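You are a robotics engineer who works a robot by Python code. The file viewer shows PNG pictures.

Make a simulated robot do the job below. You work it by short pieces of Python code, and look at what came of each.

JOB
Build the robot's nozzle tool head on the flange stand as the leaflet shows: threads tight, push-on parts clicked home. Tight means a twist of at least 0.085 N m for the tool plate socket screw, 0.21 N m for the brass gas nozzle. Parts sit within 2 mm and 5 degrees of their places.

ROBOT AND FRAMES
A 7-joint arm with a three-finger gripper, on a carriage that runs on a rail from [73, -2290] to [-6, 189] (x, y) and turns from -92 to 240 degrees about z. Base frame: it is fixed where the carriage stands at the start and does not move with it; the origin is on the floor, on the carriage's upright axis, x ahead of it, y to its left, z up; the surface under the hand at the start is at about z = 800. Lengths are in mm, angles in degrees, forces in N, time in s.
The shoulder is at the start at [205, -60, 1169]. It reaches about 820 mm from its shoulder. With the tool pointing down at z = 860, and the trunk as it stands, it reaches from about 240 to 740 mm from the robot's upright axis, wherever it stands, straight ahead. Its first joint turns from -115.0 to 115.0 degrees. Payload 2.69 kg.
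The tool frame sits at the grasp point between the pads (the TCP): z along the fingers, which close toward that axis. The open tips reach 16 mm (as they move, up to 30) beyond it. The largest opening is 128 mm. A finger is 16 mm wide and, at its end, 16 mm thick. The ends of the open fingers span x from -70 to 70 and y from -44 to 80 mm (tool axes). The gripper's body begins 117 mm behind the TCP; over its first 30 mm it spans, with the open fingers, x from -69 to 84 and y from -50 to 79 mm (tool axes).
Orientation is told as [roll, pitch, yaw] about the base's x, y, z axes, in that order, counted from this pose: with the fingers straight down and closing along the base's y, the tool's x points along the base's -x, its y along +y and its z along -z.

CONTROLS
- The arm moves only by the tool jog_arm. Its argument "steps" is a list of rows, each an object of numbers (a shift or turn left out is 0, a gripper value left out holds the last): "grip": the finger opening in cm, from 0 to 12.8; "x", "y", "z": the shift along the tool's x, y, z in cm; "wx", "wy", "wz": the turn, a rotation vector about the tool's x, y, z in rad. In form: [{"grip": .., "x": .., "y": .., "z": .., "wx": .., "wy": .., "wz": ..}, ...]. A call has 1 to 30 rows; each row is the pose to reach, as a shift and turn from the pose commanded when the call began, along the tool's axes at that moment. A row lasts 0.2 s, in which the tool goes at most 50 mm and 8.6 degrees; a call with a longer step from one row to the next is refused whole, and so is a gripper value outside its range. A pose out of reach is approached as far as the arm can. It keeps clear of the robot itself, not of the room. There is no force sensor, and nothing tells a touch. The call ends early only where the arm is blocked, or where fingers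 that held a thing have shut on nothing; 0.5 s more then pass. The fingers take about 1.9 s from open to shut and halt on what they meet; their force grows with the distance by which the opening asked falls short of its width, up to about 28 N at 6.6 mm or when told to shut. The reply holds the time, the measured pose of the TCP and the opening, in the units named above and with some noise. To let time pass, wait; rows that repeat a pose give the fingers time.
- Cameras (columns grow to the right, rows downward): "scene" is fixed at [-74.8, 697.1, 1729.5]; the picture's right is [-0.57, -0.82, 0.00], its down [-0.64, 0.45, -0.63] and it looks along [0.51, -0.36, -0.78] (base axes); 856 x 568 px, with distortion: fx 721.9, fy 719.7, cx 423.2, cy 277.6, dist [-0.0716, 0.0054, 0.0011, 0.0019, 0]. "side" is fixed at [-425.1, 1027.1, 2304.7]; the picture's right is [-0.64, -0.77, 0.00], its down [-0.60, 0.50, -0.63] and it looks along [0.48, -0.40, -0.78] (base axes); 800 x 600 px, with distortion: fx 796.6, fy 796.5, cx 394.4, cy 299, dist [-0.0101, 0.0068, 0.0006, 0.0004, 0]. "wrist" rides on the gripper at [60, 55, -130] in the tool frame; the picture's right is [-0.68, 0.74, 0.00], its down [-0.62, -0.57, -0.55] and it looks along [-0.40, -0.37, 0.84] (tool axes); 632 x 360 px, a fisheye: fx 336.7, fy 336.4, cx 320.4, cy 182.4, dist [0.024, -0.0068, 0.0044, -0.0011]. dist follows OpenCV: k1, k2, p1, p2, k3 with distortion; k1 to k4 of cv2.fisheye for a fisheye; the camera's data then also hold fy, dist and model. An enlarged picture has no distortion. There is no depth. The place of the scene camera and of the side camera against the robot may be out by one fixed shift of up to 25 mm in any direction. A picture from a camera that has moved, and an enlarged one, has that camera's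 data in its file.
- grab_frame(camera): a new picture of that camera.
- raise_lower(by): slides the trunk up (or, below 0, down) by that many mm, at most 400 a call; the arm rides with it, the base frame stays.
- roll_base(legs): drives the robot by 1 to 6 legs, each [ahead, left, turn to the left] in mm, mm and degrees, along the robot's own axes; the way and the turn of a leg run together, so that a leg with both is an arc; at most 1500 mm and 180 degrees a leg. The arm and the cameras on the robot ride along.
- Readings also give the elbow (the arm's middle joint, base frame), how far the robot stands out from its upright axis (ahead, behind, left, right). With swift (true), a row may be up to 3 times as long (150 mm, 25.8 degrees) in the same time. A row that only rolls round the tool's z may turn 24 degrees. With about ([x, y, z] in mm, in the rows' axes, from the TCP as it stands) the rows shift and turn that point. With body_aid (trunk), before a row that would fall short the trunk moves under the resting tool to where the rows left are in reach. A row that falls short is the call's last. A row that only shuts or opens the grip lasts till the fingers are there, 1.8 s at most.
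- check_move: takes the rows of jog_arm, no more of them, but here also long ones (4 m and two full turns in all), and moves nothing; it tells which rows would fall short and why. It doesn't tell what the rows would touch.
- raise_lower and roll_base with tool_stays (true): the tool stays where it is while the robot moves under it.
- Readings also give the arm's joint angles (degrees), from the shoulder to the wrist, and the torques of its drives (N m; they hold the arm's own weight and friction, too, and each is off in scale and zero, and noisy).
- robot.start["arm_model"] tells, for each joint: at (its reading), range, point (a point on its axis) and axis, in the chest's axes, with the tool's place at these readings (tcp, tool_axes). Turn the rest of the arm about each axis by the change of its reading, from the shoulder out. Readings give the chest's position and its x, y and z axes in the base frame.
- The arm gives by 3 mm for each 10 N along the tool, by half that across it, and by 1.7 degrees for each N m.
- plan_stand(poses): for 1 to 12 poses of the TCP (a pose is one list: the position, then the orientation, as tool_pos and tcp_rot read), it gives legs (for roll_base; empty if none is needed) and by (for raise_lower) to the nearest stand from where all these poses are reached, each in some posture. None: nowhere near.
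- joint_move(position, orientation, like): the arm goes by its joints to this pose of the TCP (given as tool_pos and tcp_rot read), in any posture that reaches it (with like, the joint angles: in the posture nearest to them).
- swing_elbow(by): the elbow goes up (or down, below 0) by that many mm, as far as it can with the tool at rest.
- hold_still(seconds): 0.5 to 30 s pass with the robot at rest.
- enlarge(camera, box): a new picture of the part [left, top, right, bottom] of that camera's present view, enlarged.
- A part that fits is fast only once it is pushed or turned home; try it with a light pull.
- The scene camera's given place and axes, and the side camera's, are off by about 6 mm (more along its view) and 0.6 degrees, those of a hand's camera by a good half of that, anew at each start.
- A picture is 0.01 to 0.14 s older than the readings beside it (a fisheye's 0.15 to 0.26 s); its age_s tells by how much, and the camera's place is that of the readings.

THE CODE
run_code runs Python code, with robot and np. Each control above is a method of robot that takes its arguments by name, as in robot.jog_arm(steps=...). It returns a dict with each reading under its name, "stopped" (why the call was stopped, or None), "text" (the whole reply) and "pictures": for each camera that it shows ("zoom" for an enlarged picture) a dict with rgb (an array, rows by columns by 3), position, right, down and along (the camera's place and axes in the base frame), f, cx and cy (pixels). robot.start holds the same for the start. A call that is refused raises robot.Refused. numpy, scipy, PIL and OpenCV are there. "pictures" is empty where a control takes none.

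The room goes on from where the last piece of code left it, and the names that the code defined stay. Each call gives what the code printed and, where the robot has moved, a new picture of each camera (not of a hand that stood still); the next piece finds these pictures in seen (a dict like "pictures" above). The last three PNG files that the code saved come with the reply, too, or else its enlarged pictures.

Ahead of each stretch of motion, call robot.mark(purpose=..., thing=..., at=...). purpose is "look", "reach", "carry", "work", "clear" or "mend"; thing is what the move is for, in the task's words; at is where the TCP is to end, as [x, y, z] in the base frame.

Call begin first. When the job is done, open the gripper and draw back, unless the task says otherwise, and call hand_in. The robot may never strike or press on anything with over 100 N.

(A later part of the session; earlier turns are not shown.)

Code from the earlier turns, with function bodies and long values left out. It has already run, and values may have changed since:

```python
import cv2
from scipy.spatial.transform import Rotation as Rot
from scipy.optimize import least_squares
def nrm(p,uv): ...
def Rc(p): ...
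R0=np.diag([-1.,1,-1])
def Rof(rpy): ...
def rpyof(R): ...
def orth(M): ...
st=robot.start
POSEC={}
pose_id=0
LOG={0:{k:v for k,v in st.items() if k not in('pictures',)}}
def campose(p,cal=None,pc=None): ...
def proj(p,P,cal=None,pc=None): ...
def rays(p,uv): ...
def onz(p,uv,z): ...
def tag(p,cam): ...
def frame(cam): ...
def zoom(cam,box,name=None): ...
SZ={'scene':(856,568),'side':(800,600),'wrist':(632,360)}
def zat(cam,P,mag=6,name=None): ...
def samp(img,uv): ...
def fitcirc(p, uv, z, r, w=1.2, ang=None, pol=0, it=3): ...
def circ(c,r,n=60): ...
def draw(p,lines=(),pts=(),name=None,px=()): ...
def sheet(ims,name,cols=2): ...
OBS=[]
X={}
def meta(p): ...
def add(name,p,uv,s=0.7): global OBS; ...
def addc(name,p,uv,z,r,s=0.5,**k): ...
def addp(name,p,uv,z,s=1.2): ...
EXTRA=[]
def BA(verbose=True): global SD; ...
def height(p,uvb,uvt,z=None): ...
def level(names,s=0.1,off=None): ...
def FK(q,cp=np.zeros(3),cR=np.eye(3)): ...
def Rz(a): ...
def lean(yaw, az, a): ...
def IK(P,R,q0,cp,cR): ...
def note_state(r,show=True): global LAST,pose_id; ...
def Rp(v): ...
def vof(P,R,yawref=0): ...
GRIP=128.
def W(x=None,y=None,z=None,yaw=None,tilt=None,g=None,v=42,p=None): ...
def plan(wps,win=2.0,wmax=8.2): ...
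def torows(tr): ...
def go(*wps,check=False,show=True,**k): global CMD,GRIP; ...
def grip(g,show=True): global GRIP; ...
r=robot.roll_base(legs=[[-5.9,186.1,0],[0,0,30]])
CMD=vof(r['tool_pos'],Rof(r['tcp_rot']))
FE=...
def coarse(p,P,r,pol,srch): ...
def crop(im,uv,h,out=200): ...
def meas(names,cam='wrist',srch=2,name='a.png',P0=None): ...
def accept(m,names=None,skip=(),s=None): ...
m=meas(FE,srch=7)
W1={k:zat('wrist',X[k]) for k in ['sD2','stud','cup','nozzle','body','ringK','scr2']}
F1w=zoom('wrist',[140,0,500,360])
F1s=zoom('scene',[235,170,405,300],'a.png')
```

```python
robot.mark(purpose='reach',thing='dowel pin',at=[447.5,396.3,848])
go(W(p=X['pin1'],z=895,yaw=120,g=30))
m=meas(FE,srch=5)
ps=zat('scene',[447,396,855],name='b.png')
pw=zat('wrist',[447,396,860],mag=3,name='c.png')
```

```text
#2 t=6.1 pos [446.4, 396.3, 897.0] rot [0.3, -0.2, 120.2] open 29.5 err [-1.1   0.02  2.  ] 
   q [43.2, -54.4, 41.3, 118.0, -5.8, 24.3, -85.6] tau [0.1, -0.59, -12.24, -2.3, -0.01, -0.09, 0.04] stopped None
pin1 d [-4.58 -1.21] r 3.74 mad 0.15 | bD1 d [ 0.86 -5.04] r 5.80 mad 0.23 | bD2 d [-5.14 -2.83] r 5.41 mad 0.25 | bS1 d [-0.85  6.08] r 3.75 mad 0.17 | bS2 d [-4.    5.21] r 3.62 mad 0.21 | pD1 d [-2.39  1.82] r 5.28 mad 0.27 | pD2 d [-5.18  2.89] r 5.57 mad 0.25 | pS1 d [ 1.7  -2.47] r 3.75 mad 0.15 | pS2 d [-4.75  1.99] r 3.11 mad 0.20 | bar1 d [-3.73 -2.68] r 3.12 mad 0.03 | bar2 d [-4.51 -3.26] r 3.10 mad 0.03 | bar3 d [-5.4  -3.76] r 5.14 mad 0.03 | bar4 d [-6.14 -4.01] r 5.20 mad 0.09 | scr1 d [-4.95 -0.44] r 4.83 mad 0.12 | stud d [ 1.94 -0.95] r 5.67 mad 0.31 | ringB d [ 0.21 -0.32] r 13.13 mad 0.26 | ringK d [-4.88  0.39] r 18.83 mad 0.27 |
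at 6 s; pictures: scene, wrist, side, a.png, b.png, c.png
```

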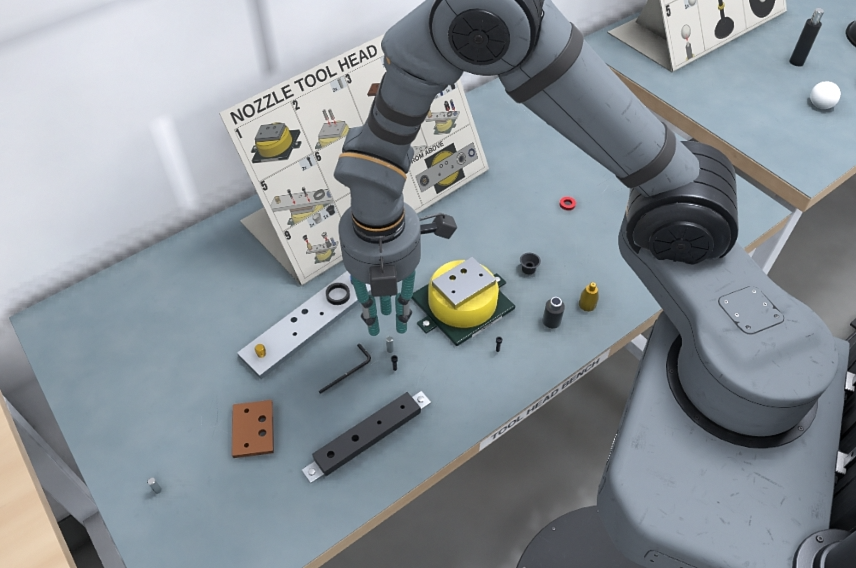

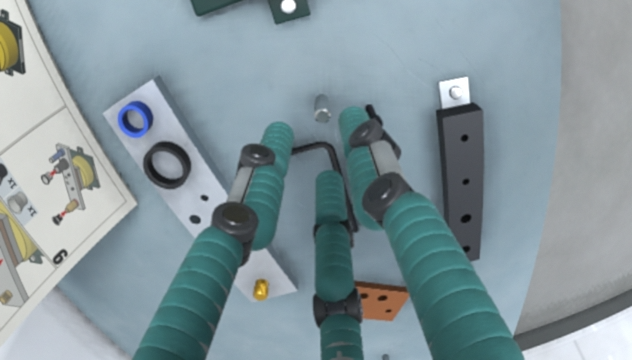

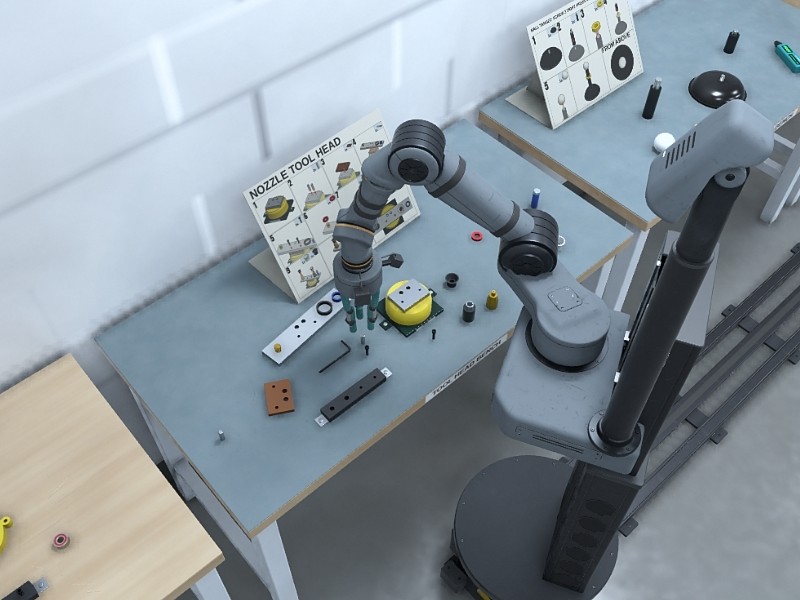

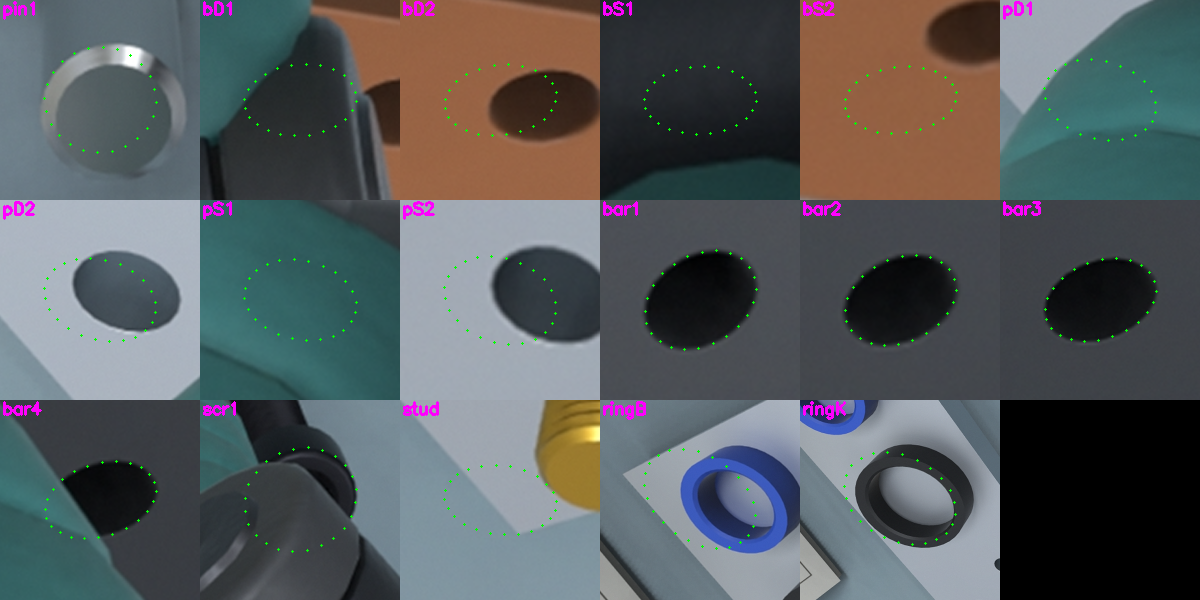

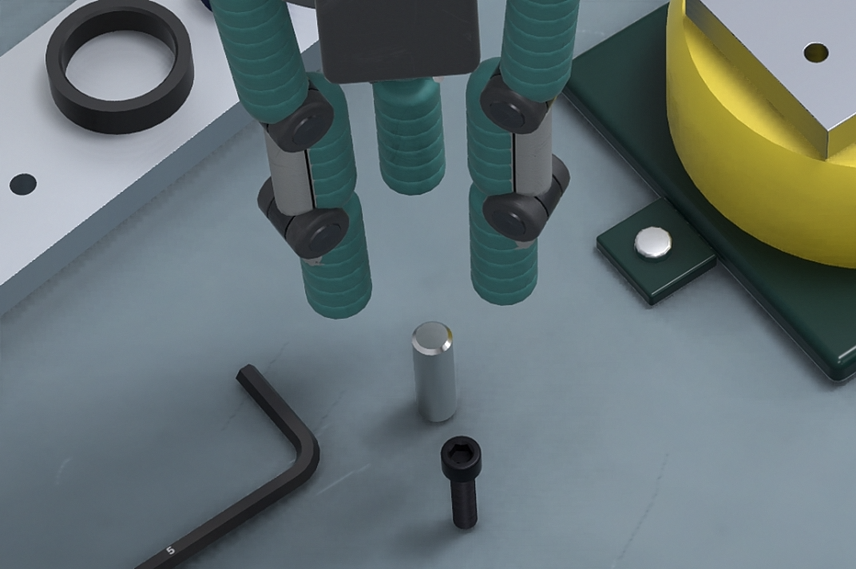

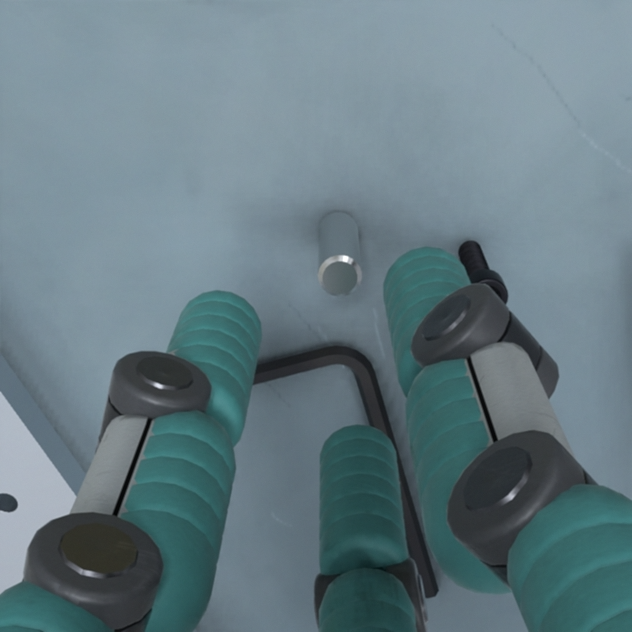

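```python
accept(m,['bar1','bar2','bar3']); BA(False)
FE['pin1']=(4,0)
m=meas(['pin1','bD2','bS2','pD2','pS2','bar1','bar2','bar3','ringB'],srch=4)
for i in (1,2):
    L=LOG[i]; w=[o[1] for o in OBS if o[1]['cam']=='wrist' and o[1]['pid']==i][0]; Rt=Rof(L['tcp_rot'])
    print(Rt.T@(w['position']-L['tool_pos']), np.round((Rt.T@Rc(w)).T,4).tolist(), FK(L['joint angles'],L['chest position'],np.array(L['chest axes']).T)[0]-L['tool_pos'],L['chest position'])
```

```text
scene [0.53 6.94 8.38 0.23 0.16 0.87] sd [1.78 2.48 2.79 0.11 0.09 0.1 ]
side [ 2.84  7.16 21.16 -0.16  0.07  0.46] sd [3.31 3.65 3.93 0.11 0.1  0.11]
wrist [-2.33 -0.98 -2.98 -0.45  0.09  0.21] sd [0.66 1.71 2.58 0.13 0.11 0.11]
pose 0 [ 0.1  -0.23 -0.58 -0.01 -0.03  0.06]
pose 1 [-0.25  0.24  0.17 -0.01  0.02  0.08]
pose 2 [ 0.15 -0.01  0.42  0.02  0.02 -0.15]
  big bar3 wrist 2 [-4.74  0.42]
cost 78.48802041640874 n 120
pin1 d [0.72 0.86] r 3.92 mad 0.02 | bD2 d [-2.56  0.87] r 5.49 mad 0.05 | bS2 d [-2.92  0.9 ] r 3.44 mad 0.05 | pD2 d [-1.96  2.49] r 5.36 mad 0.04 | pS2 d [-1.59  2.34] r 3.39 mad 0.03 | bar1 d [0.09 0.07] r 3.15 mad 0.03 | bar2 d [-0.08  0.04] r 3.13 mad 0.03 | bar3 d [-0.84  0.2 ] r 5.22 mad 0.03 | ringB d [-1.42  2.93] r 12.74 mad 0.03 | 
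[  60.44   55.24 -130.  ] [[-0.6756, 0.7372, 0.0], [-0.6162, -0.5648, -0.5488], [-0.4046, -0.3708, 0.836]] [-1.04 -0.09  0.24] [-6.6, 185.5, 1189.0]
[  58.72   54.66 -128.22] [[-0.6769, 0.7361, 0.0007], [-0.616, -0.5658, -0.548], [-0.4031, -0.3713, 0.8364]] [-0.3   0.32 -1.01] [-6.8, 185.7, 1189.0]
at 6 s; pictures: a.png
```

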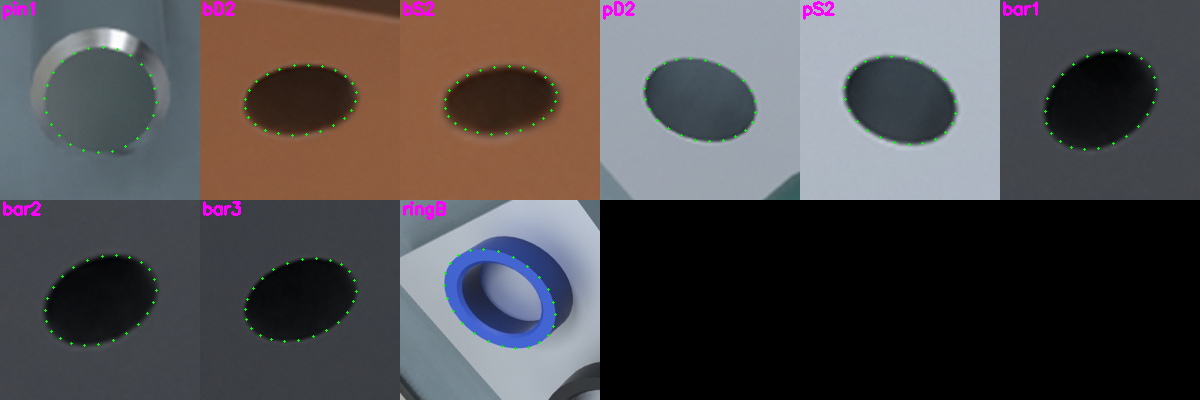

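```python
accept(m); PSIG=np.array([.8,.8,.8,.25,.25,.25]); BA()
TC=np.array([60,55,-130.]); al=np.array([-.4046,-.3709,.836]); al/=np.linalg.norm(al); ri=np.array([-55,60,0.]); ri/=np.linalg.norm(ri); RTC=np.array([ri,np.cross(al,ri),al]).T
def tool_of(p,corr=True):
    z={'wrist':np.zeros(6)}; o,R=campose(p,z,POSEC if corr else {}); Rt=R@RTC.T; return o-Rt@TC,Rt
for i in (0,1,2):
    w=[o[1] for o in OBS if o[1]['cam']=='wrist' and o[1]['pid']==i][0]
    print(i,'raw',vof(*tool_of(w,False)),'corr',vof(*tool_of(w)),'read',LOG[i]['tool_pos'],LOG[i]['tcp_rot'],'fk',vof(*FK(LOG[i]['joint angles'],LOG[i]['chest position'],np.array(LOG[i]['chest axes']).T)[:2]))
```

```text
scene [0.48 6.36 4.66 0.06 0.09 0.63] sd [2.21 2.62 3.31 0.11 0.12 0.15]
side [ 3.52  4.59 13.55 -0.33  0.01  0.21] sd [3.94 3.85 5.04 0.11 0.13 0.15]
wrist [-0.29 -1.07 -2.47 -0.22  0.01  0.15] sd [0.86 1.74 2.59 0.15 0.17 0.18]
pose 0 [ 0.32 -0.72 -1.53 -0.15 -0.21  0.35]
pose 1 [-0.69  0.84  0.09  0.07 -0.03  0.32]
pose 2 [ 0.38 -0.11  1.49 -0.09 -0.02 -0.74]
bD1 [449.2  610.62 807.02] [1.15 1.05 3.25]
bD2 [429.48 620.63 807.02] [1.16 1.07 3.25]
bS1 [473.54 622.91 807.03] [1.19 1.08 3.25]
bS2 [425.28 647.62 807.  ] [1.22 1.13 3.25]
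bar1 [345.99 439.86 814.85] [0.87 0.83 3.22]
bar2 [344.81 480.   814.86] [0.92 0.87 3.22]
bar3 [343.65 520.14 814.9 ] [0.98 0.92 3.22]
bar4 [342.51 560.29 814.87] [1.06 0.98 3.22]
blue [ 502.45 -228.31  855.82] [1.85 2.04 3.31]
body [342.47 160.11 850.49] [0.92 1.03 3.26]
cup [444.1  120.07 821.03] [1.   1.08 3.3 ]
lfA [671.13  34.35 810.45] [1.5  1.42 3.48]
lfB [695.95  44.1  858.82] [1.5  1.39 3.46]
lfC [681.14  42.21 830.39] [1.48 1.39 3.46]
lfD [668.51  81.06 814.23] [1.37 1.33 3.43]
lfE [701.1   84.88 875.15] [1.4  1.32 3.42]
lfF [636.46 434.09 807.95] [3.7  1.81 5.72]
nozzle [333.88  91.57 850.32] [1.04 1.16 3.26]
pC1 [567.65 590.34 810.36] [1.26 1.12 3.3 ]
pC2 [512.65 580.21 810.36] [1.16 1.04 3.3 ]
pC3 [555.12 343.39 810.36] [0.96 0.9  3.3 ]
pC4 [610.51 353.48 810.36] [1.08 0.99 3.3 ]
pD1 [571.96 490.04 810.37] [1.07 0.95 3.3 ]
pD2 [575.87 468.31 810.37] [1.04 0.93 3.3 ]
pS1 [547.39 501.97 810.36] [1.04 0.93 3.3 ]
pS2 [556.98 448.62 810.36] [0.98 0.89 3.3 ]
pin1 [444.45 395.39 830.17] [0.79 0.77 3.23]
pin2 [439.29 776.66 830.18] [1.53 1.42 3.23]
ringB [579.82 366.17 820.54] [0.99 0.88 3.32]
ringK [572.18 409.53 820.45] [2.02 1.18 4.11]
sD1 [465.51 263.47 857.93] [0.82 0.83 3.24]
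sD2 [466.17 241.41 857.92] [0.82 0.86 3.24]
sS1 [442.94 278.92 857.92] [0.78 0.8  3.24]
sS2 [444.47 224.73 857.94] [0.82 0.87 3.24]
scr1 [412.3  408.42 829.8 ] [0.95 0.83 3.34]
scr2 [348.97 263.41 829.8 ] [0.91 0.95 3.34]
stud [543.85 560.92 830.45] [2.05 1.07 4.11]
washer [517.39 -33.76 805.51] [1.33 1.35 3.3 ]
white [ 363.76 -166.76  821.67] [1.68 1.79 3.29]
cost 46.95510769784443 n 132
0 raw [ 534.34   44.59 1130.64   -0.12    0.05    0.11] corr [ 534.66   43.86 1129.1     0.23   -0.1    -0.11] read [535.5, 44.0, 1130.6] [0.0, 0.1, 0.0] fk [ 536.21   43.91 1129.98    0.02    0.08   -0.01]
1 raw [ 436.8  490.8 1130.2   29.8    0.     0. ] corr [ 436.11  491.64 1130.29   30.12    0.07   -0.03] read [437.3, 490.8, 1130.2] [0.0, 0.0, 29.8] fk [ 436.26  490.71 1130.44   29.81    0.02   -0.03]
2 raw [446.22 397.41 895.15 120.12  -0.04   0.33] corr [446.61 397.3  896.64 119.37  -0.13   0.32] read [446.4, 396.3, 897.0] [0.3, -0.2, 120.2] fk [446.1  396.62 895.99 120.22  -0.11   0.31]
at 6 s; pictures: none, as the robot has not moved
```

```python
def dist(a,b,d,s): return lambda D,c,p:(np.linalg.norm(D[a]-D[b])-d)/s
EXTRA+= [dist('sS1','sS2',54,.04),dist('pS1','pS2',54,.04),dist('bar1','bar4',120,.1),dist('sD1','sD2',22,.04)]
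PSIG=np.array([.8,.8,.8,.2,.2,.45]); BA(False)
from scipy.spatial import ConvexHull
from scipy.ndimage import gaussian_filter1d
def revolve(prof,n=72):
    a=np.linspace(0,2*np.pi,n,endpoint=False); return np.concatenate([np.c_[r*np.cos(a),r*np.sin(a),0*a+z] for r,z in prof])
def contour(p,Ploc,tf,step=4):
    uv=proj(p,tf(Ploc)); h=ConvexHull(uv).vertices; h=np.r_[h,h[0]]
    s=np.r_[0,np.cumsum(np.linalg.norm(np.diff(uv[h],axis=0),axis=1))]; t=np.arange(0,s[-1],step)
    L=np.stack([np.interp(t,s,Ploc[h,j]) for j in range(3)],1); k=np.clip(np.searchsorted(s,t,side='right')-1,0,len(h)-2)
    d=uv[h[k+1]]-uv[h[k]]; N=np.c_[d[:,1],-d[:,0]]; return L,N/np.linalg.norm(N,axis=1,keepdims=True)
def green(im): im=im.astype(np.float32); return (im[...,1]-im[...,0])/(im[...,1]+im[...,0]+10)
def edge_search(p,uv,N,w,mode):
    t=np.arange(-w-4,w+4.01,.25); im=samp(cv2.GaussianBlur(p['rgb'].astype(np.float32),(0,0),.7),uv[:,None]+N[:,None]*t[None,:,None])
    g=gaussian_filter1d(np.linalg.norm(np.gradient(im,axis=1),axis=2),2,axis=1); gr=green(im); ok=np.zeros_like(g,bool)
    if mode=='finger': ok[:,16:-16]=(gr[:,4:-28]>.24)&(gr[:,28:-4]<.16)&(im[:,28:-4].mean(2)>85)
    else: ok[:,16:-16]=True
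    g=g*ok; j=g.argmax(1); H,Wd=p['rgb'].shape[:2]
    good=(g.max(1)>1.0)&(uv[:,0]>5)&(uv[:,0]<Wd-5)&(uv[:,1]>5)&(uv[:,1]<H-5)&(j>16)&(j<len(t)-17)
    if mode!='finger': good&=gr[np.arange(len(j)),np.clip(j-12,0,None)]<(.2 if mode=='part' else 9)
    return uv+N*t[j][:,None],good
FA=np.radians([90,210,330]); FU=np.c_[np.cos(FA),np.sin(FA),0*FA]
def fprof(r=8,e=2.,L=16): return [(r,-L)]+[(r-e+e*np.cos(a),-e+e*np.sin(a)) for a in np.linspace(0,np.pi/2,6)]
def finger_data(p,T,R,op,tz,w,r=8,e=2.):
    out=[]
    for k in range(3):
        tf=lambda L:(L+FU[k]*(op/2+8)+[0,0,tz])@R.T+T
        L,N=contour(p,revolve(fprof(r,e)),tf); s=L[:,2]>-15.9; L,N=L[s],N[s]
        E,g=edge_search(p,proj(p,tf(L)),N,w,'finger'); out.append((k,L[g],N[g],E[g]))
    return out
def fit_fingers(pics,T,R,op,tz,sig=(3,3,3,.3,.3,1,2,1e-3,.3),w=(14,8,4),name=None):
    x=np.zeros(9); sig=np.array(sig)
    un=lambda x:(T+x[:3],Rot.from_rotvec(np.radians(x[3:6])).as_matrix()@R,op+x[6],tz+x[7])
    for ww in w:
        D=[finger_data(p,*un(x),ww) for p in pics]
        def f(x):
            t,r,o,z=un(x); res=[]
            for p,d in zip(pics,D):
                for k,L,N,E in d:
                    if len(L)>1:
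                        e=((proj(p,(L*[1+x[8]/8,1+x[8]/8,1]+FU[k]*(o/2+8)+[0,0,z])@r.T+t)-E)*N).sum(1); res.append(np.sign(e)*np.sqrt(np.log1p(e*e)))
            return np.r_[np.concatenate(res),x/sig]
        s=least_squares(f,x,x_scale=sig); x=s.x
    if name:
        t,r,o,z=un(x); ims=[]
        for p,d in zip(pics,D):
            ls=[]
            for k in range(3):
                tf=lambda L:(L+FU[k]*(o/2+8)+[0,0,z])@r.T+t; ls.append(tf(contour(p,revolve(fprof(8+x[8])),tf)[0]))
            ims.append(draw(p,ls))
        sheet(ims,name)
    print('fingers dx',x,'mad px %.2f'%np.median(np.abs(s.fun)),len(s.fun)); return un(x)
T,R=tool_of(pw); print(vof(T,R)); F2w,F2s=pw,ps
fit_fingers([pw],T,R,29.5,29,w=(20,10,4),name='a.png')
fit_fingers([ps,pw],T,R,29.5,29,w=(20,10,4),name='b.png')
T1,R1=tool_of(F1w)
fit_fingers([F1w],T1,R1,128,16,sig=(3,3,3,.3,.3,1,.1,1e-3,.3))
fit_fingers([F1s,F1w],T1,R1,128,16,name='c.png')
print(X['pin1'],X['sD2'])
```

```text
scene [0.07 5.59 7.39 0.04 0.1  0.62] sd [2.21 2.56 2.55 0.1  0.12 0.15]
side [ 2.76  3.64 18.77 -0.34  0.03  0.2 ] sd [3.92 3.75 2.92 0.11 0.13 0.15]
wrist [-0.43 -0.84 -2.39 -0.19  0.05  0.13] sd [0.85 1.72 2.59 0.13 0.16 0.2 ]
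pose 0 [ 0.25 -0.43 -1.6  -0.06 -0.16  0.34]
pose 1 [-0.52  0.49 -0.27  0.03 -0.03  0.28]
pose 2 [ 0.27 -0.05  1.93 -0.08 -0.03 -0.79]
cost 40.3443486825951 n 136
[446.5  397.36 897.07 119.32  -0.12   0.31]
fingers dx [-0.04 -0.4  -1.21  0.05  0.03 -0.27  0.34  0.   -0.23] mad px 0.15 78
fingers dx [-0.67 -0.96 -0.58 -0.07 -0.05  0.46  0.26  0.   -0.26] mad px 0.58 157
fingers dx [-0.73  0.05  0.16 -0.03 -0.07 -0.31  0.   -0.   -0.31] mad px 0.21 67
fingers dx [-1.85 -0.3   2.03 -0.13 -0.08 -0.45 -0.39 -0.   -0.39] mad px 0.44 159
[444.34 395.32 831.33] [465.99 241.88 858.99]
at 6 s; pictures: a.png, b.png, c.png
```

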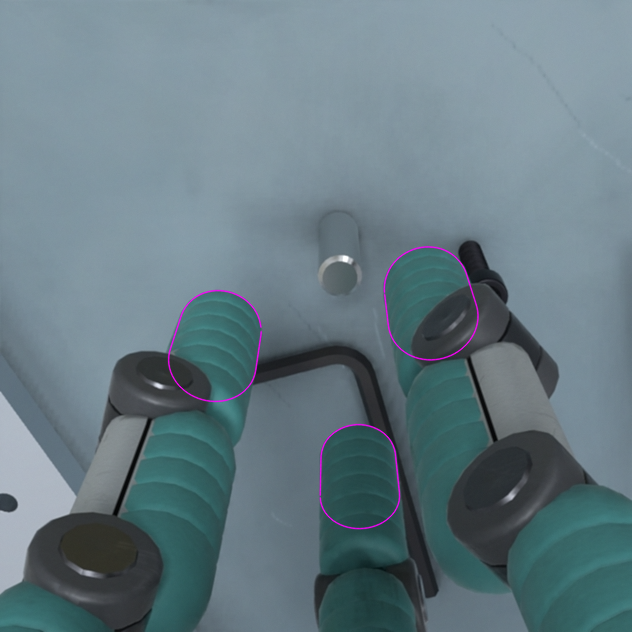

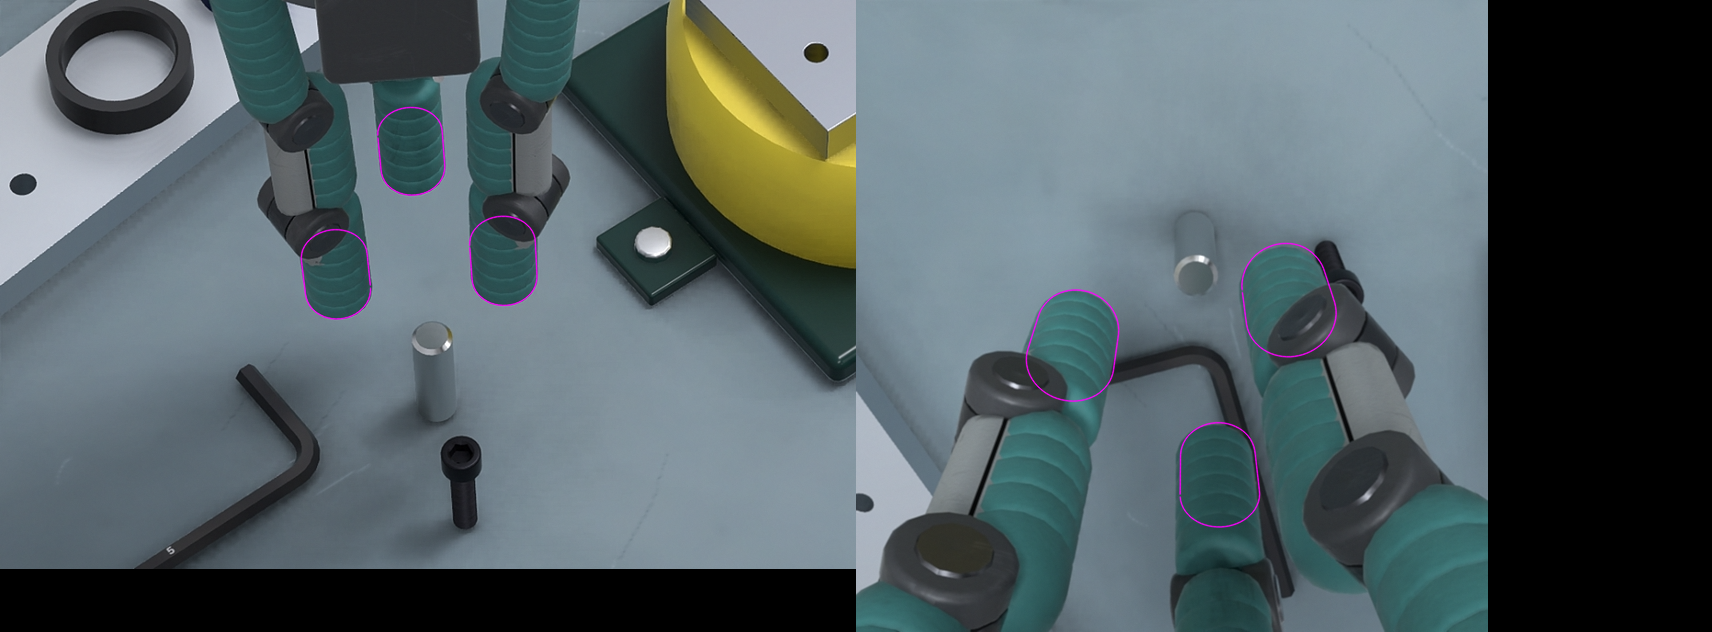

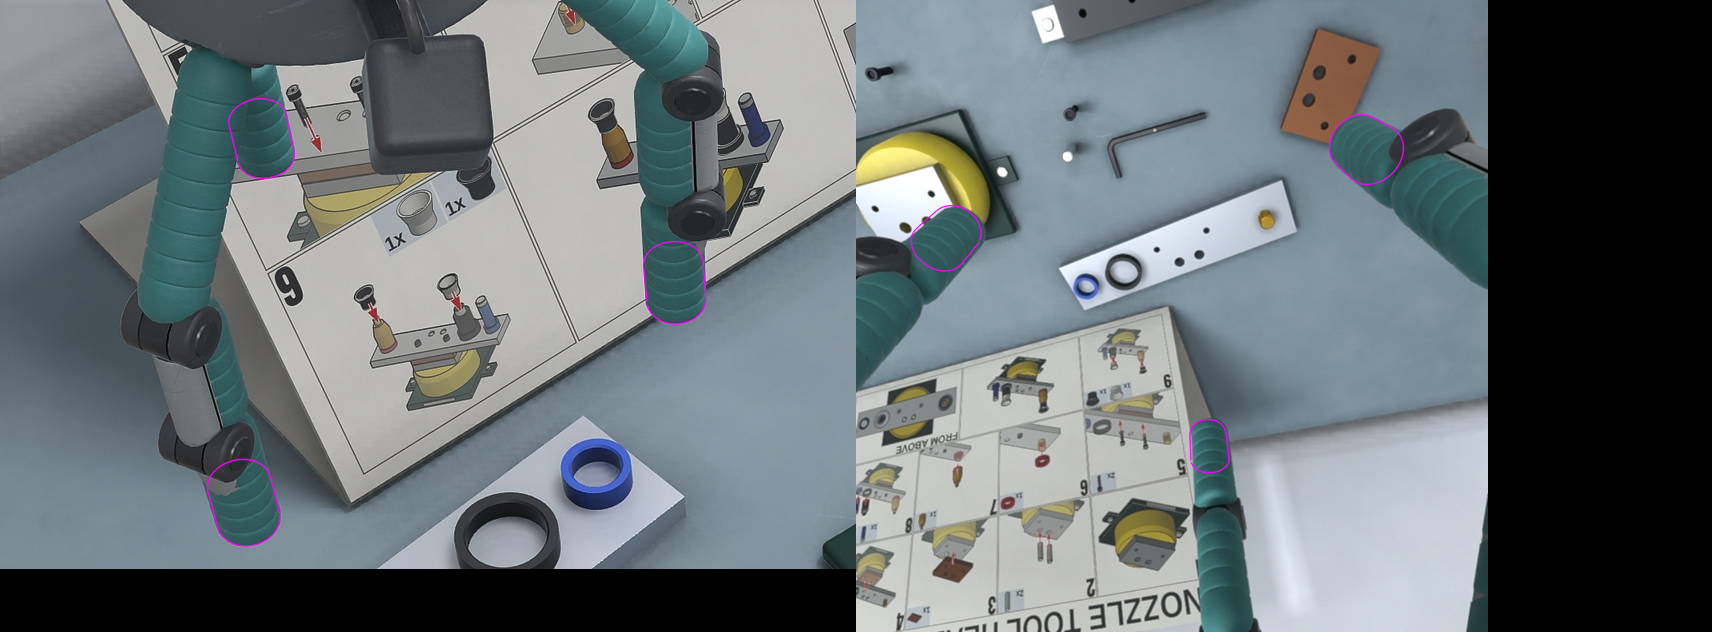

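```python
def tool_of2(p,pc):
    o,R=campose(p,{'wrist':np.zeros(6)},pc); Rt=R@RTC.T; return o-Rt@TC,Rt
def add_fingers(pw,ps,op,tz,tzs,s=0.7):
    T,R=tool_of(pw); pid=pw['pid']; names=['f%d_%d'%(pid,k) for k in range(3)]
    for p in (pw,ps):
        if p is None: continue
        t,r,o,z=fit_fingers([p],T,R,op,tz,w=(18,8,4))
        for k in range(3):
            P=(FU[k]*(o/2+8)+[0,0,z-3])@r.T+t; add(names[k],p,proj(p,P),s); X.setdefault(names[k],P)
    mp=meta(pw)
    def e(D,cal,pc):
        t,r=tool_of2(mp,pc); L=np.array([(D[n]-t)@r for n in names]); rad=(L*FU).sum(1).mean(); z=L[:,2].mean()
        return np.r_[((L-FU*rad-[0,0,z])/.12).ravel(),(rad-op/2-8)/.5,(z+3-tz)/tzs]
    EXTRA.append(e)
add_fingers(F1w,F1s,128,16,.3); add_fingers(F2w,F2s,29.8,29.8,.5)
BA()
for p in (F1w,F2w):
    t,r=tool_of(p); print(vof(t,r)); print(np.array([(X['f%d_%d'%(p['pid'],k)]-t)@r for k in range(3)]))
```

```text
fingers dx [-0.43 -0.05 -0.48  0.   -0.06 -0.31  0.61  0.   -0.31] mad px 0.19 66
fingers dx [-0.07 -1.1  -0.09 -0.16 -0.13 -0.45  0.12  0.   -0.37] mad px 0.29 104
fingers dx [ 0.04 -0.09 -1.07  0.05  0.01 -0.29  0.21  0.   -0.22] mad px 0.17 77
fingers dx [-0.59 -1.24 -0.24  0.05 -0.1   0.59 -0.15  0.   -0.29] mad px 0.20 100
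scene [-2.05  5.73  8.2   0.04  0.18  0.54] sd [1.86 1.68 1.11 0.09 0.1  0.13]
side [-0.03  4.74 19.89 -0.31  0.1   0.14] sd [3.47 3.13 1.89 0.1  0.11 0.13]
wrist [-0.56 -0.36 -1.36 -0.19  0.14 -0.11] sd [0.37 0.38 0.39 0.11 0.11 0.08]
pose 0 [ 0.44 -0.01 -1.46 -0.01 -0.19  0.12]
pose 1 [-0.77  0.64 -0.01  0.13  0.04  0.08]
pose 2 [ 0.32 -0.62  1.53  0.04 -0.12 -1.01]
bD1 [449.27 610.12 807.77] [0.9  0.62 0.68]
bD2 [429.66 620.09 807.76] [0.91 0.62 0.68]
bS1 [473.49 622.38 807.78] [0.93 0.62 0.68]
bS2 [425.44 646.99 807.75] [0.96 0.64 0.68]
bar1 [346.77 439.88 815.38] [0.67 0.63 0.68]
bar2 [345.56 479.86 815.38] [0.7  0.64 0.68]
bar3 [344.36 519.86 815.42] [0.75 0.65 0.68]
bar4 [343.26 559.87 815.39] [0.82 0.65 0.69]
blue [ 503.28 -226.42  856.45] [1.69 1.1  0.88]
body [343.37 161.2  851.44] [0.8  0.72 0.76]
cup [444.67 121.22 821.8 ] [0.9  0.71 0.8 ]
f1_0 [ 400.2   553.81 1117.35] [0.7  0.58 0.62]
f1_1 [ 507.92  491.21 1117.19] [0.64 0.56 0.6 ]
f1_2 [ 399.93  429.25 1117.1 ] [0.59 0.58 0.6 ]
f2_0 [426.53 385.66 869.95] [0.59 0.56 0.62]
f2_1 [446.72 419.57 869.79] [0.6  0.56 0.62]
f2_2 [465.98 385.14 869.74] [0.59 0.54 0.62]
lfA [671.46  35.31 810.46] [1.27 1.07 1.32]
lfB [696.5   44.92 858.38] [1.28 1.09 1.35]
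lfC [681.55  43.11 830.21] [1.25 1.07 1.32]
lfD [668.83  81.92 814.2 ] [1.13 1.02 1.23]
lfE [701.68  85.63 874.61] [1.16 1.06 1.25]
lfF [635.69 434.39 808.85] [3.58 1.67 4.69]
nozzle [334.9   92.79 851.18] [0.93 0.75 0.76]
pC1 [567.09 589.99 811.2 ] [0.94 0.7  0.71]
pC2 [512.38 579.87 811.2 ] [0.88 0.65 0.71]
pC3 [554.92 343.94 811.2 ] [0.73 0.68 0.71]
pC4 [610.03 354.03 811.2 ] [0.78 0.74 0.71]
pD1 [571.54 490.06 811.2 ] [0.75 0.63 0.71]
pD2 [575.46 468.42 811.22] [0.72 0.63 0.7 ]
pS1 [547.08 501.93 811.19] [0.75 0.6  0.71]
pS2 [556.67 448.79 811.2 ] [0.68 0.61 0.7 ]
pin1 [444.68 395.63 830.9 ] [0.61 0.55 0.64]
pin2 [439.24 775.51 830.89] [1.23 0.71 0.65]
ringB [579.4  366.72 821.33] [0.67 0.62 0.74]
ringK [571.81 409.9  821.26] [1.89 1.01 2.55]
sD1 [465.75 264.39 858.82] [0.68 0.59 0.71]
sD2 [466.44 242.4  858.82] [0.69 0.59 0.71]
sS1 [443.29 279.73 858.82] [0.64 0.58 0.71]
sS2 [444.87 225.75 858.84] [0.7  0.58 0.7 ]
scr1 [412.77 408.69 830.52] [0.79 0.65 0.99]
scr2 [349.86 264.06 830.52] [0.79 0.79 1.  ]
stud [543.43 560.71 831.26] [1.89 0.73 2.55]
washer [518.09 -32.66 805.8 ] [1.19 0.79 0.77]
white [ 365.01 -165.3   822.37] [1.55 1.01 0.81]
cost 77.93775707858006 n 164
[ 436.03  491.44 1130.19   29.88    0.13    0.04]
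[[ -0.01  71.9   13.01]
 [-62.22 -36.05  12.95]
 [ 62.28 -35.96  12.98]]
[446.56 396.79 896.68 119.11   0.01   0.22]
[[  0.03  22.83  26.8 ]
 [-19.77 -11.31  26.89]
 [ 19.68 -11.39  26.86]]
at 6 s; pictures: none, as the robot has not moved
```

```python
p=W1['sD2']; c=X['sD2']
ims=[crop(draw(p,[circ(c-[0,0,d],5.25)]),proj(p,c),32,300)[0] for d in (12,14,16)]; sheet(ims,'a.png',3)
OFF=np.array([-0.94,0.5,1.7]); ZT=798.9
tgt=X['pin1']+[0,0,15]-OFF
go(W(p=tgt,z=875,v=25),W(z=tgt[2],v=18))
def tipz(op): return np.interp(op,[0,10,30,45,60,80,100,128],[29.5,29.8,29.9,29.4,28.3,25.9,22.5,16])
def look_fingers(name='b.png',mag=3,both=True):
    global pw,ps
    C=CMD[:3]+OFF+Rp(CMD)[:,2]*30
    pw=zat('wrist',C,mag); ps=zat('scene',C); T,R=tool_of(pw); op=LAST['opening']
    t,r,o,z=fit_fingers([ps],CMD[:3]+OFF,R,op,tipz(op),sig=(2,2,.7,.2,.2,1,1,1e-3,.3),w=(14,8,4))
    print('scene says tool',vof(t,r,CMD[3]),'op %.1f'%o)
    sheet([ps['rgb'],pw['rgb']],name); return t,r
look_fingers()
```

```text
#3 t=7.3 pos [445.5, 395.4, 846.1] rot [0.2, -0.1, 120.1] open 29.5 err [-0.12  0.27  1.9 ] 
   q [43.6, -55.0, 50.4, 116.8, -3.4, 15.1, -82.9] tau [0.22, -0.5, -12.56, -2.01, 0.07, -0.02, 0.05] stopped None
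fingers dx [-0.22  0.1  -0.03  0.01 -0.03 -0.07  0.08  0.   -0.32] mad px 0.24 78
scene says tool [444.46 395.73 845.87 119.97  -0.06   0.15] op 29.6
at 7 s; pictures: scene, wrist, side, a.png, b.png
```

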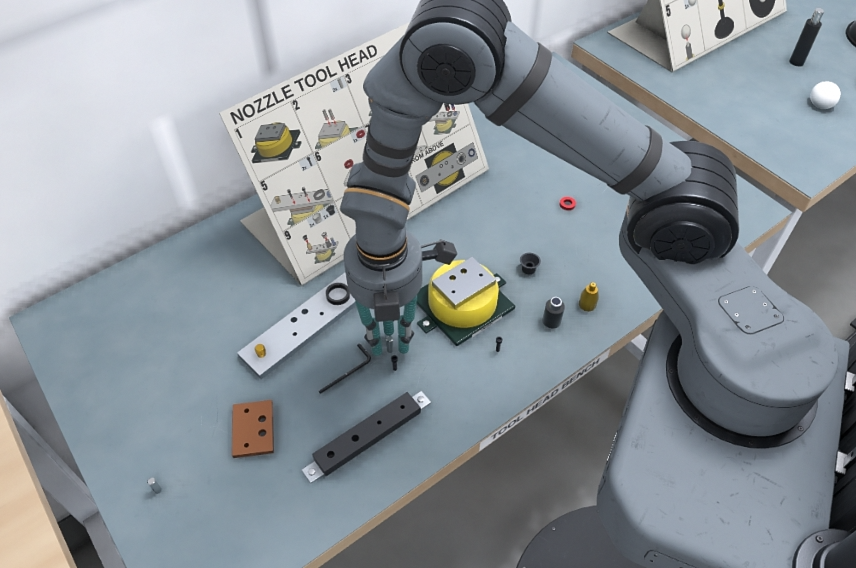

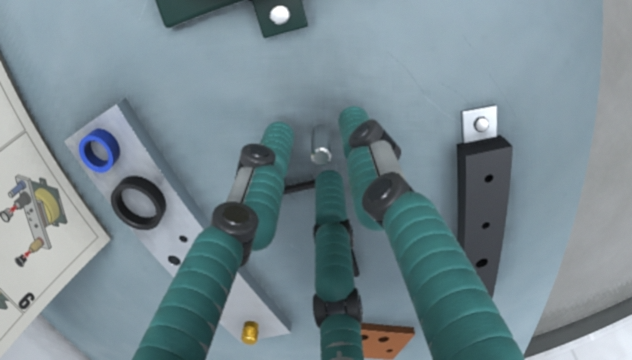

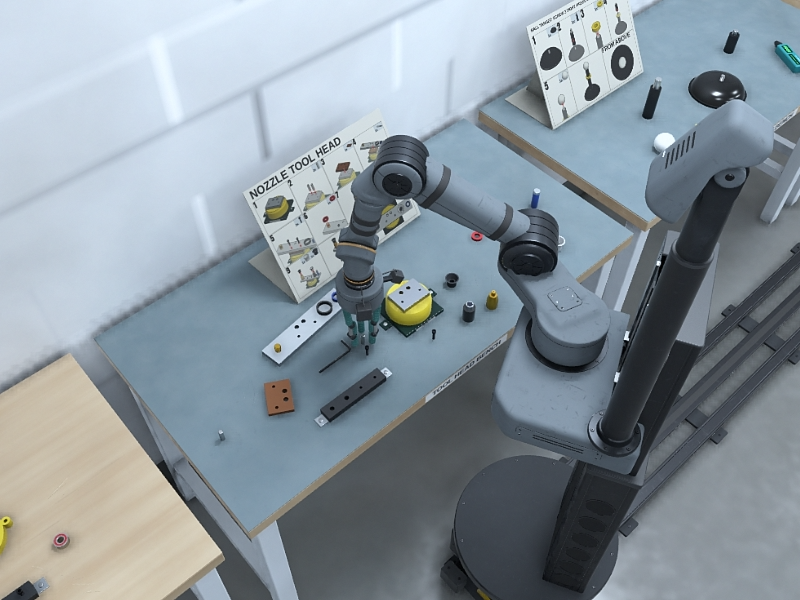

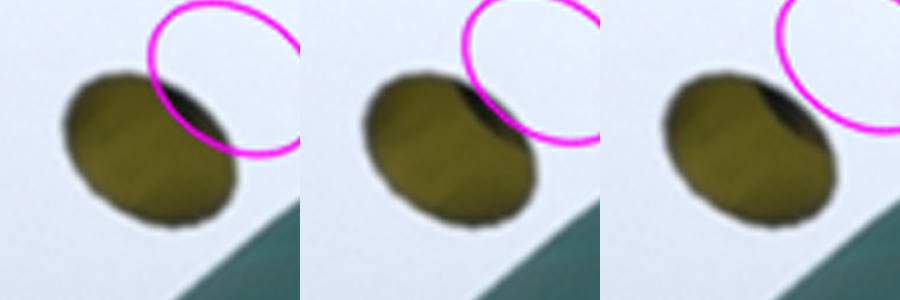

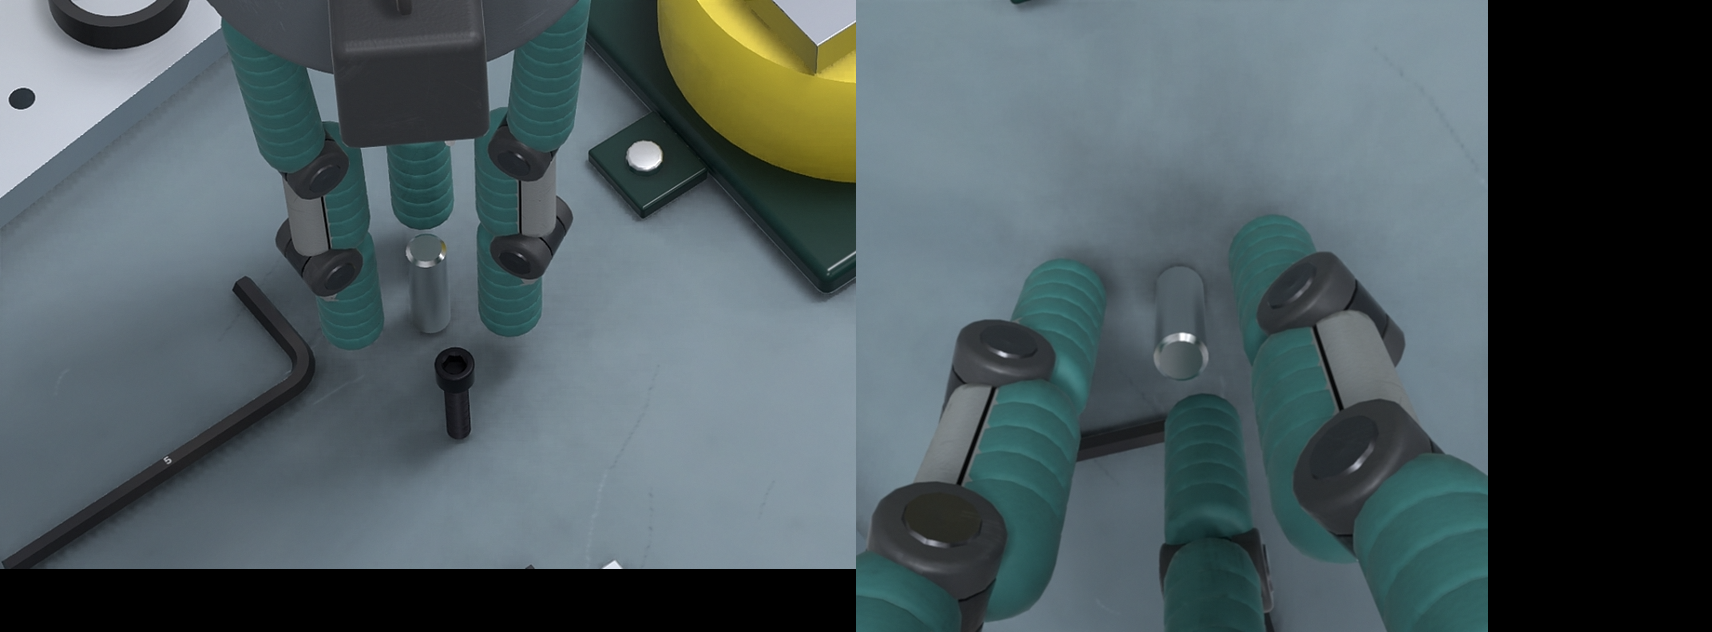

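```python
m=meas(['pin1','bD2','bS2','pD2','pS2','bar1','bar2','bar3','ringB'],srch=4,name=None)
accept(m,[n for n in m if m[n]['mad']<.08]); add_fingers(pw,ps,29.7,29.8,.3); BA(False)
t,r=tool_of(pw); print(vof(t,r),X['pin1'])
grip(0)
look_fingers()
```

```text
pin1 d [-1.73 -1.07] r 4.12 mad 0.09 | bD2 d [-1.38 -4.11] r 5.39 mad 0.07 | pD2 d [-3.24 -1.91] r 5.35 mad 0.03 | pS2 d [-3.12 -1.75] r 3.38 mad 0.02 | bar1 d [-0.41 -1.78] r 3.12 mad 0.03 | bar2 d [-0.34 -2.41] r 3.09 mad 0.03 | bar3 d [-0.33 -2.96] r 5.13 mad 0.05 | ringB d [-3.67 -0.92] r 12.83 mad 0.03 | 
fingers dx [-0.    0.53 -0.87 -0.   -0.   -0.03  0.11  0.   -0.25] mad px 0.18 57
fingers dx [ 1.43  0.16  0.49 -0.01 -0.03 -0.09 -0.08 -0.   -0.29] mad px 0.16 77
scene [-1.57  5.85  7.79  0.03  0.17  0.51] sd [1.78 1.59 1.07 0.09 0.1  0.12]
side [ 0.79  4.52 19.16 -0.33  0.08  0.1 ] sd [3.34 2.98 1.84 0.09 0.11 0.12]
wrist [-0.62 -0.25 -1.9  -0.18  0.14 -0.11] sd [0.34 0.33 0.33 0.1  0.11 0.07]
pose 1 [-0.9   0.51 -0.51  0.14  0.07  0.11]
pose 2 [-0.18 -0.56  0.98  0.04 -0.08 -0.99]
pose 3 [ 0.68  0.23  1.48  0.03 -0.03 -0.06]
cost 109.19592135674178 n 192
[444.05 395.64 846.22 119.98  -0.04   0.15] [444.18 395.52 830.7 ]
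#4 t=8.3 pos [445.5, 395.4, 845.9] rot [0.1, -0.1, 120.1] open 10.2 err [-0.12  0.27  1.7 ] 
   q [43.6, -55.1, 50.4, 116.8, -3.4, 15.0, -82.8] tau [-0.35, 0.02, -12.68, -1.87, -0.02, -0.02, 0.02] stopped None
fingers dx [ 0.43  0.13  0.01  0.   -0.    0.01 -0.06 -0.   -0.23] mad px 0.08 28
scene says tool [445.11 395.76 845.91 120.04  -0.05   0.16] op 10.1
at 8 s; pictures: scene, wrist, side, b.png
```

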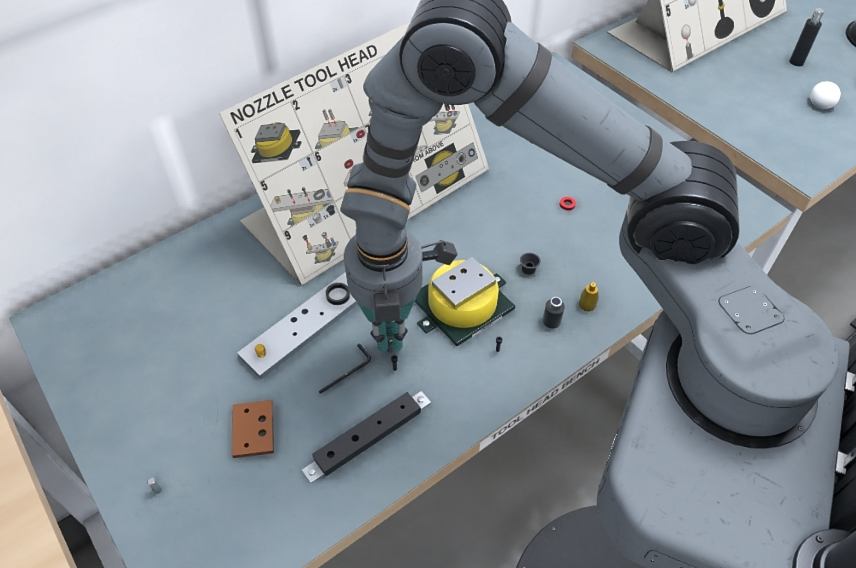

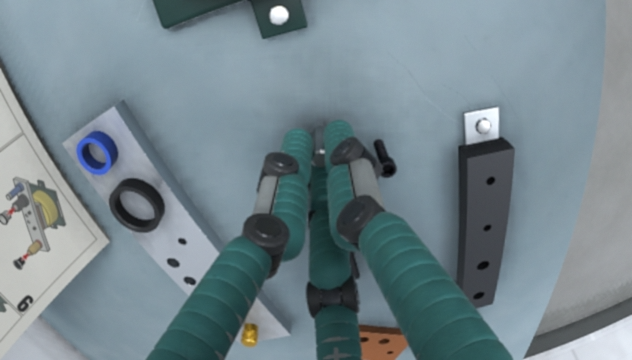

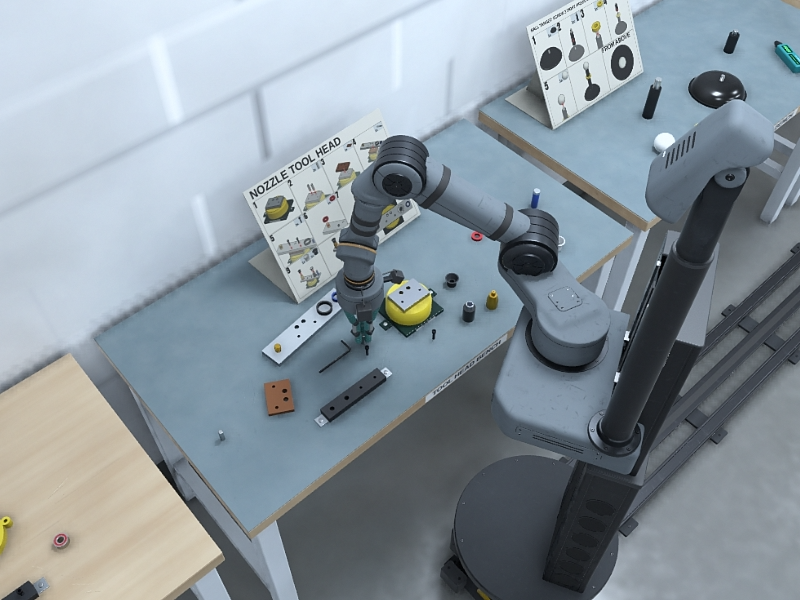

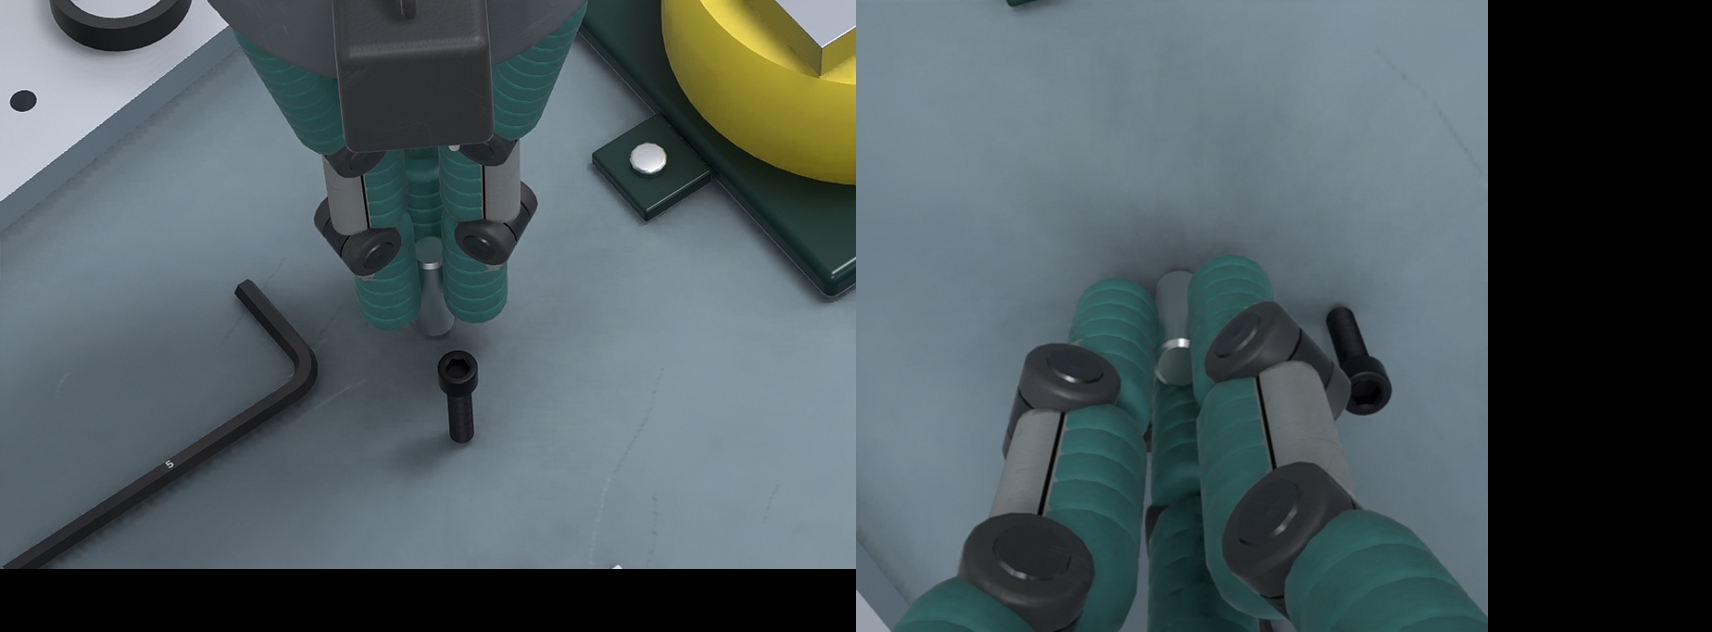

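```python
OFF=np.array([-1.1,0.5,1.8]); ZF=X['sD2'][2]; ZT=X['pin1'][2]-32
tgt=X['sD2']+[0,0,47.5+5]-OFF
robot.mark(purpose='carry',thing='dowel pin',at=(X['sD2']+[0,0,35.5]).tolist())
go(W(z=905,v=30),W(x=452,y=345,z=938),W(p=tgt,z=938),W(z=tgt[2],v=18))
look_fingers()
m=meas(['sD1','sD2','sS1','sS2','pD2','pS2','bar1','bar2','bar3','ringB','cup','body'],srch=4)
```

```text
#5 t=10.8 pos [467.6, 243.0, 908.7] rot [0.0, -0.1, 120.0] open 9.5 err [ 0.44  1.23 -0.65] 
   q [58.6, -48.6, 36.1, 126.3, -4.9, 20.5, -105.6] tau [-0.59, 0.06, -11.05, -2.41, -0.15, 0.1, 0.09] stopped None
fingers dx [-0.57  0.17 -0.08  0.   -0.    0.1  -0.92  0.   -0.28] mad px 0.17 55
scene says tool [465.48 242.44 911.06 120.03   0.09   0.  ] op 8.6
sD1 d [-4.64  0.46] r 5.33 mad 0.23 | sD2 d [0.94 1.2 ] r 5.39 mad 0.10 | sS1 d [-3.67  1.44] r 3.25 mad 0.24 | sS2 d [1.   1.09] r 3.14 mad 0.02 | pD2 d [1.74 1.55] r 5.38 mad 0.04 | pS2 d [1.7  1.44] r 3.40 mad 0.04 | bar1 d [1.75 0.7 ] r 3.10 mad 0.05 | bar2 d [1.75 0.79] r 3.06 mad 0.06 | bar3 d [1.27 2.66] r 5.37 mad 0.25 | ringB d [1.79 1.47] r 12.93 mad 0.25 |
at 11 s; pictures: scene, wrist, side, b.png, a.png
```

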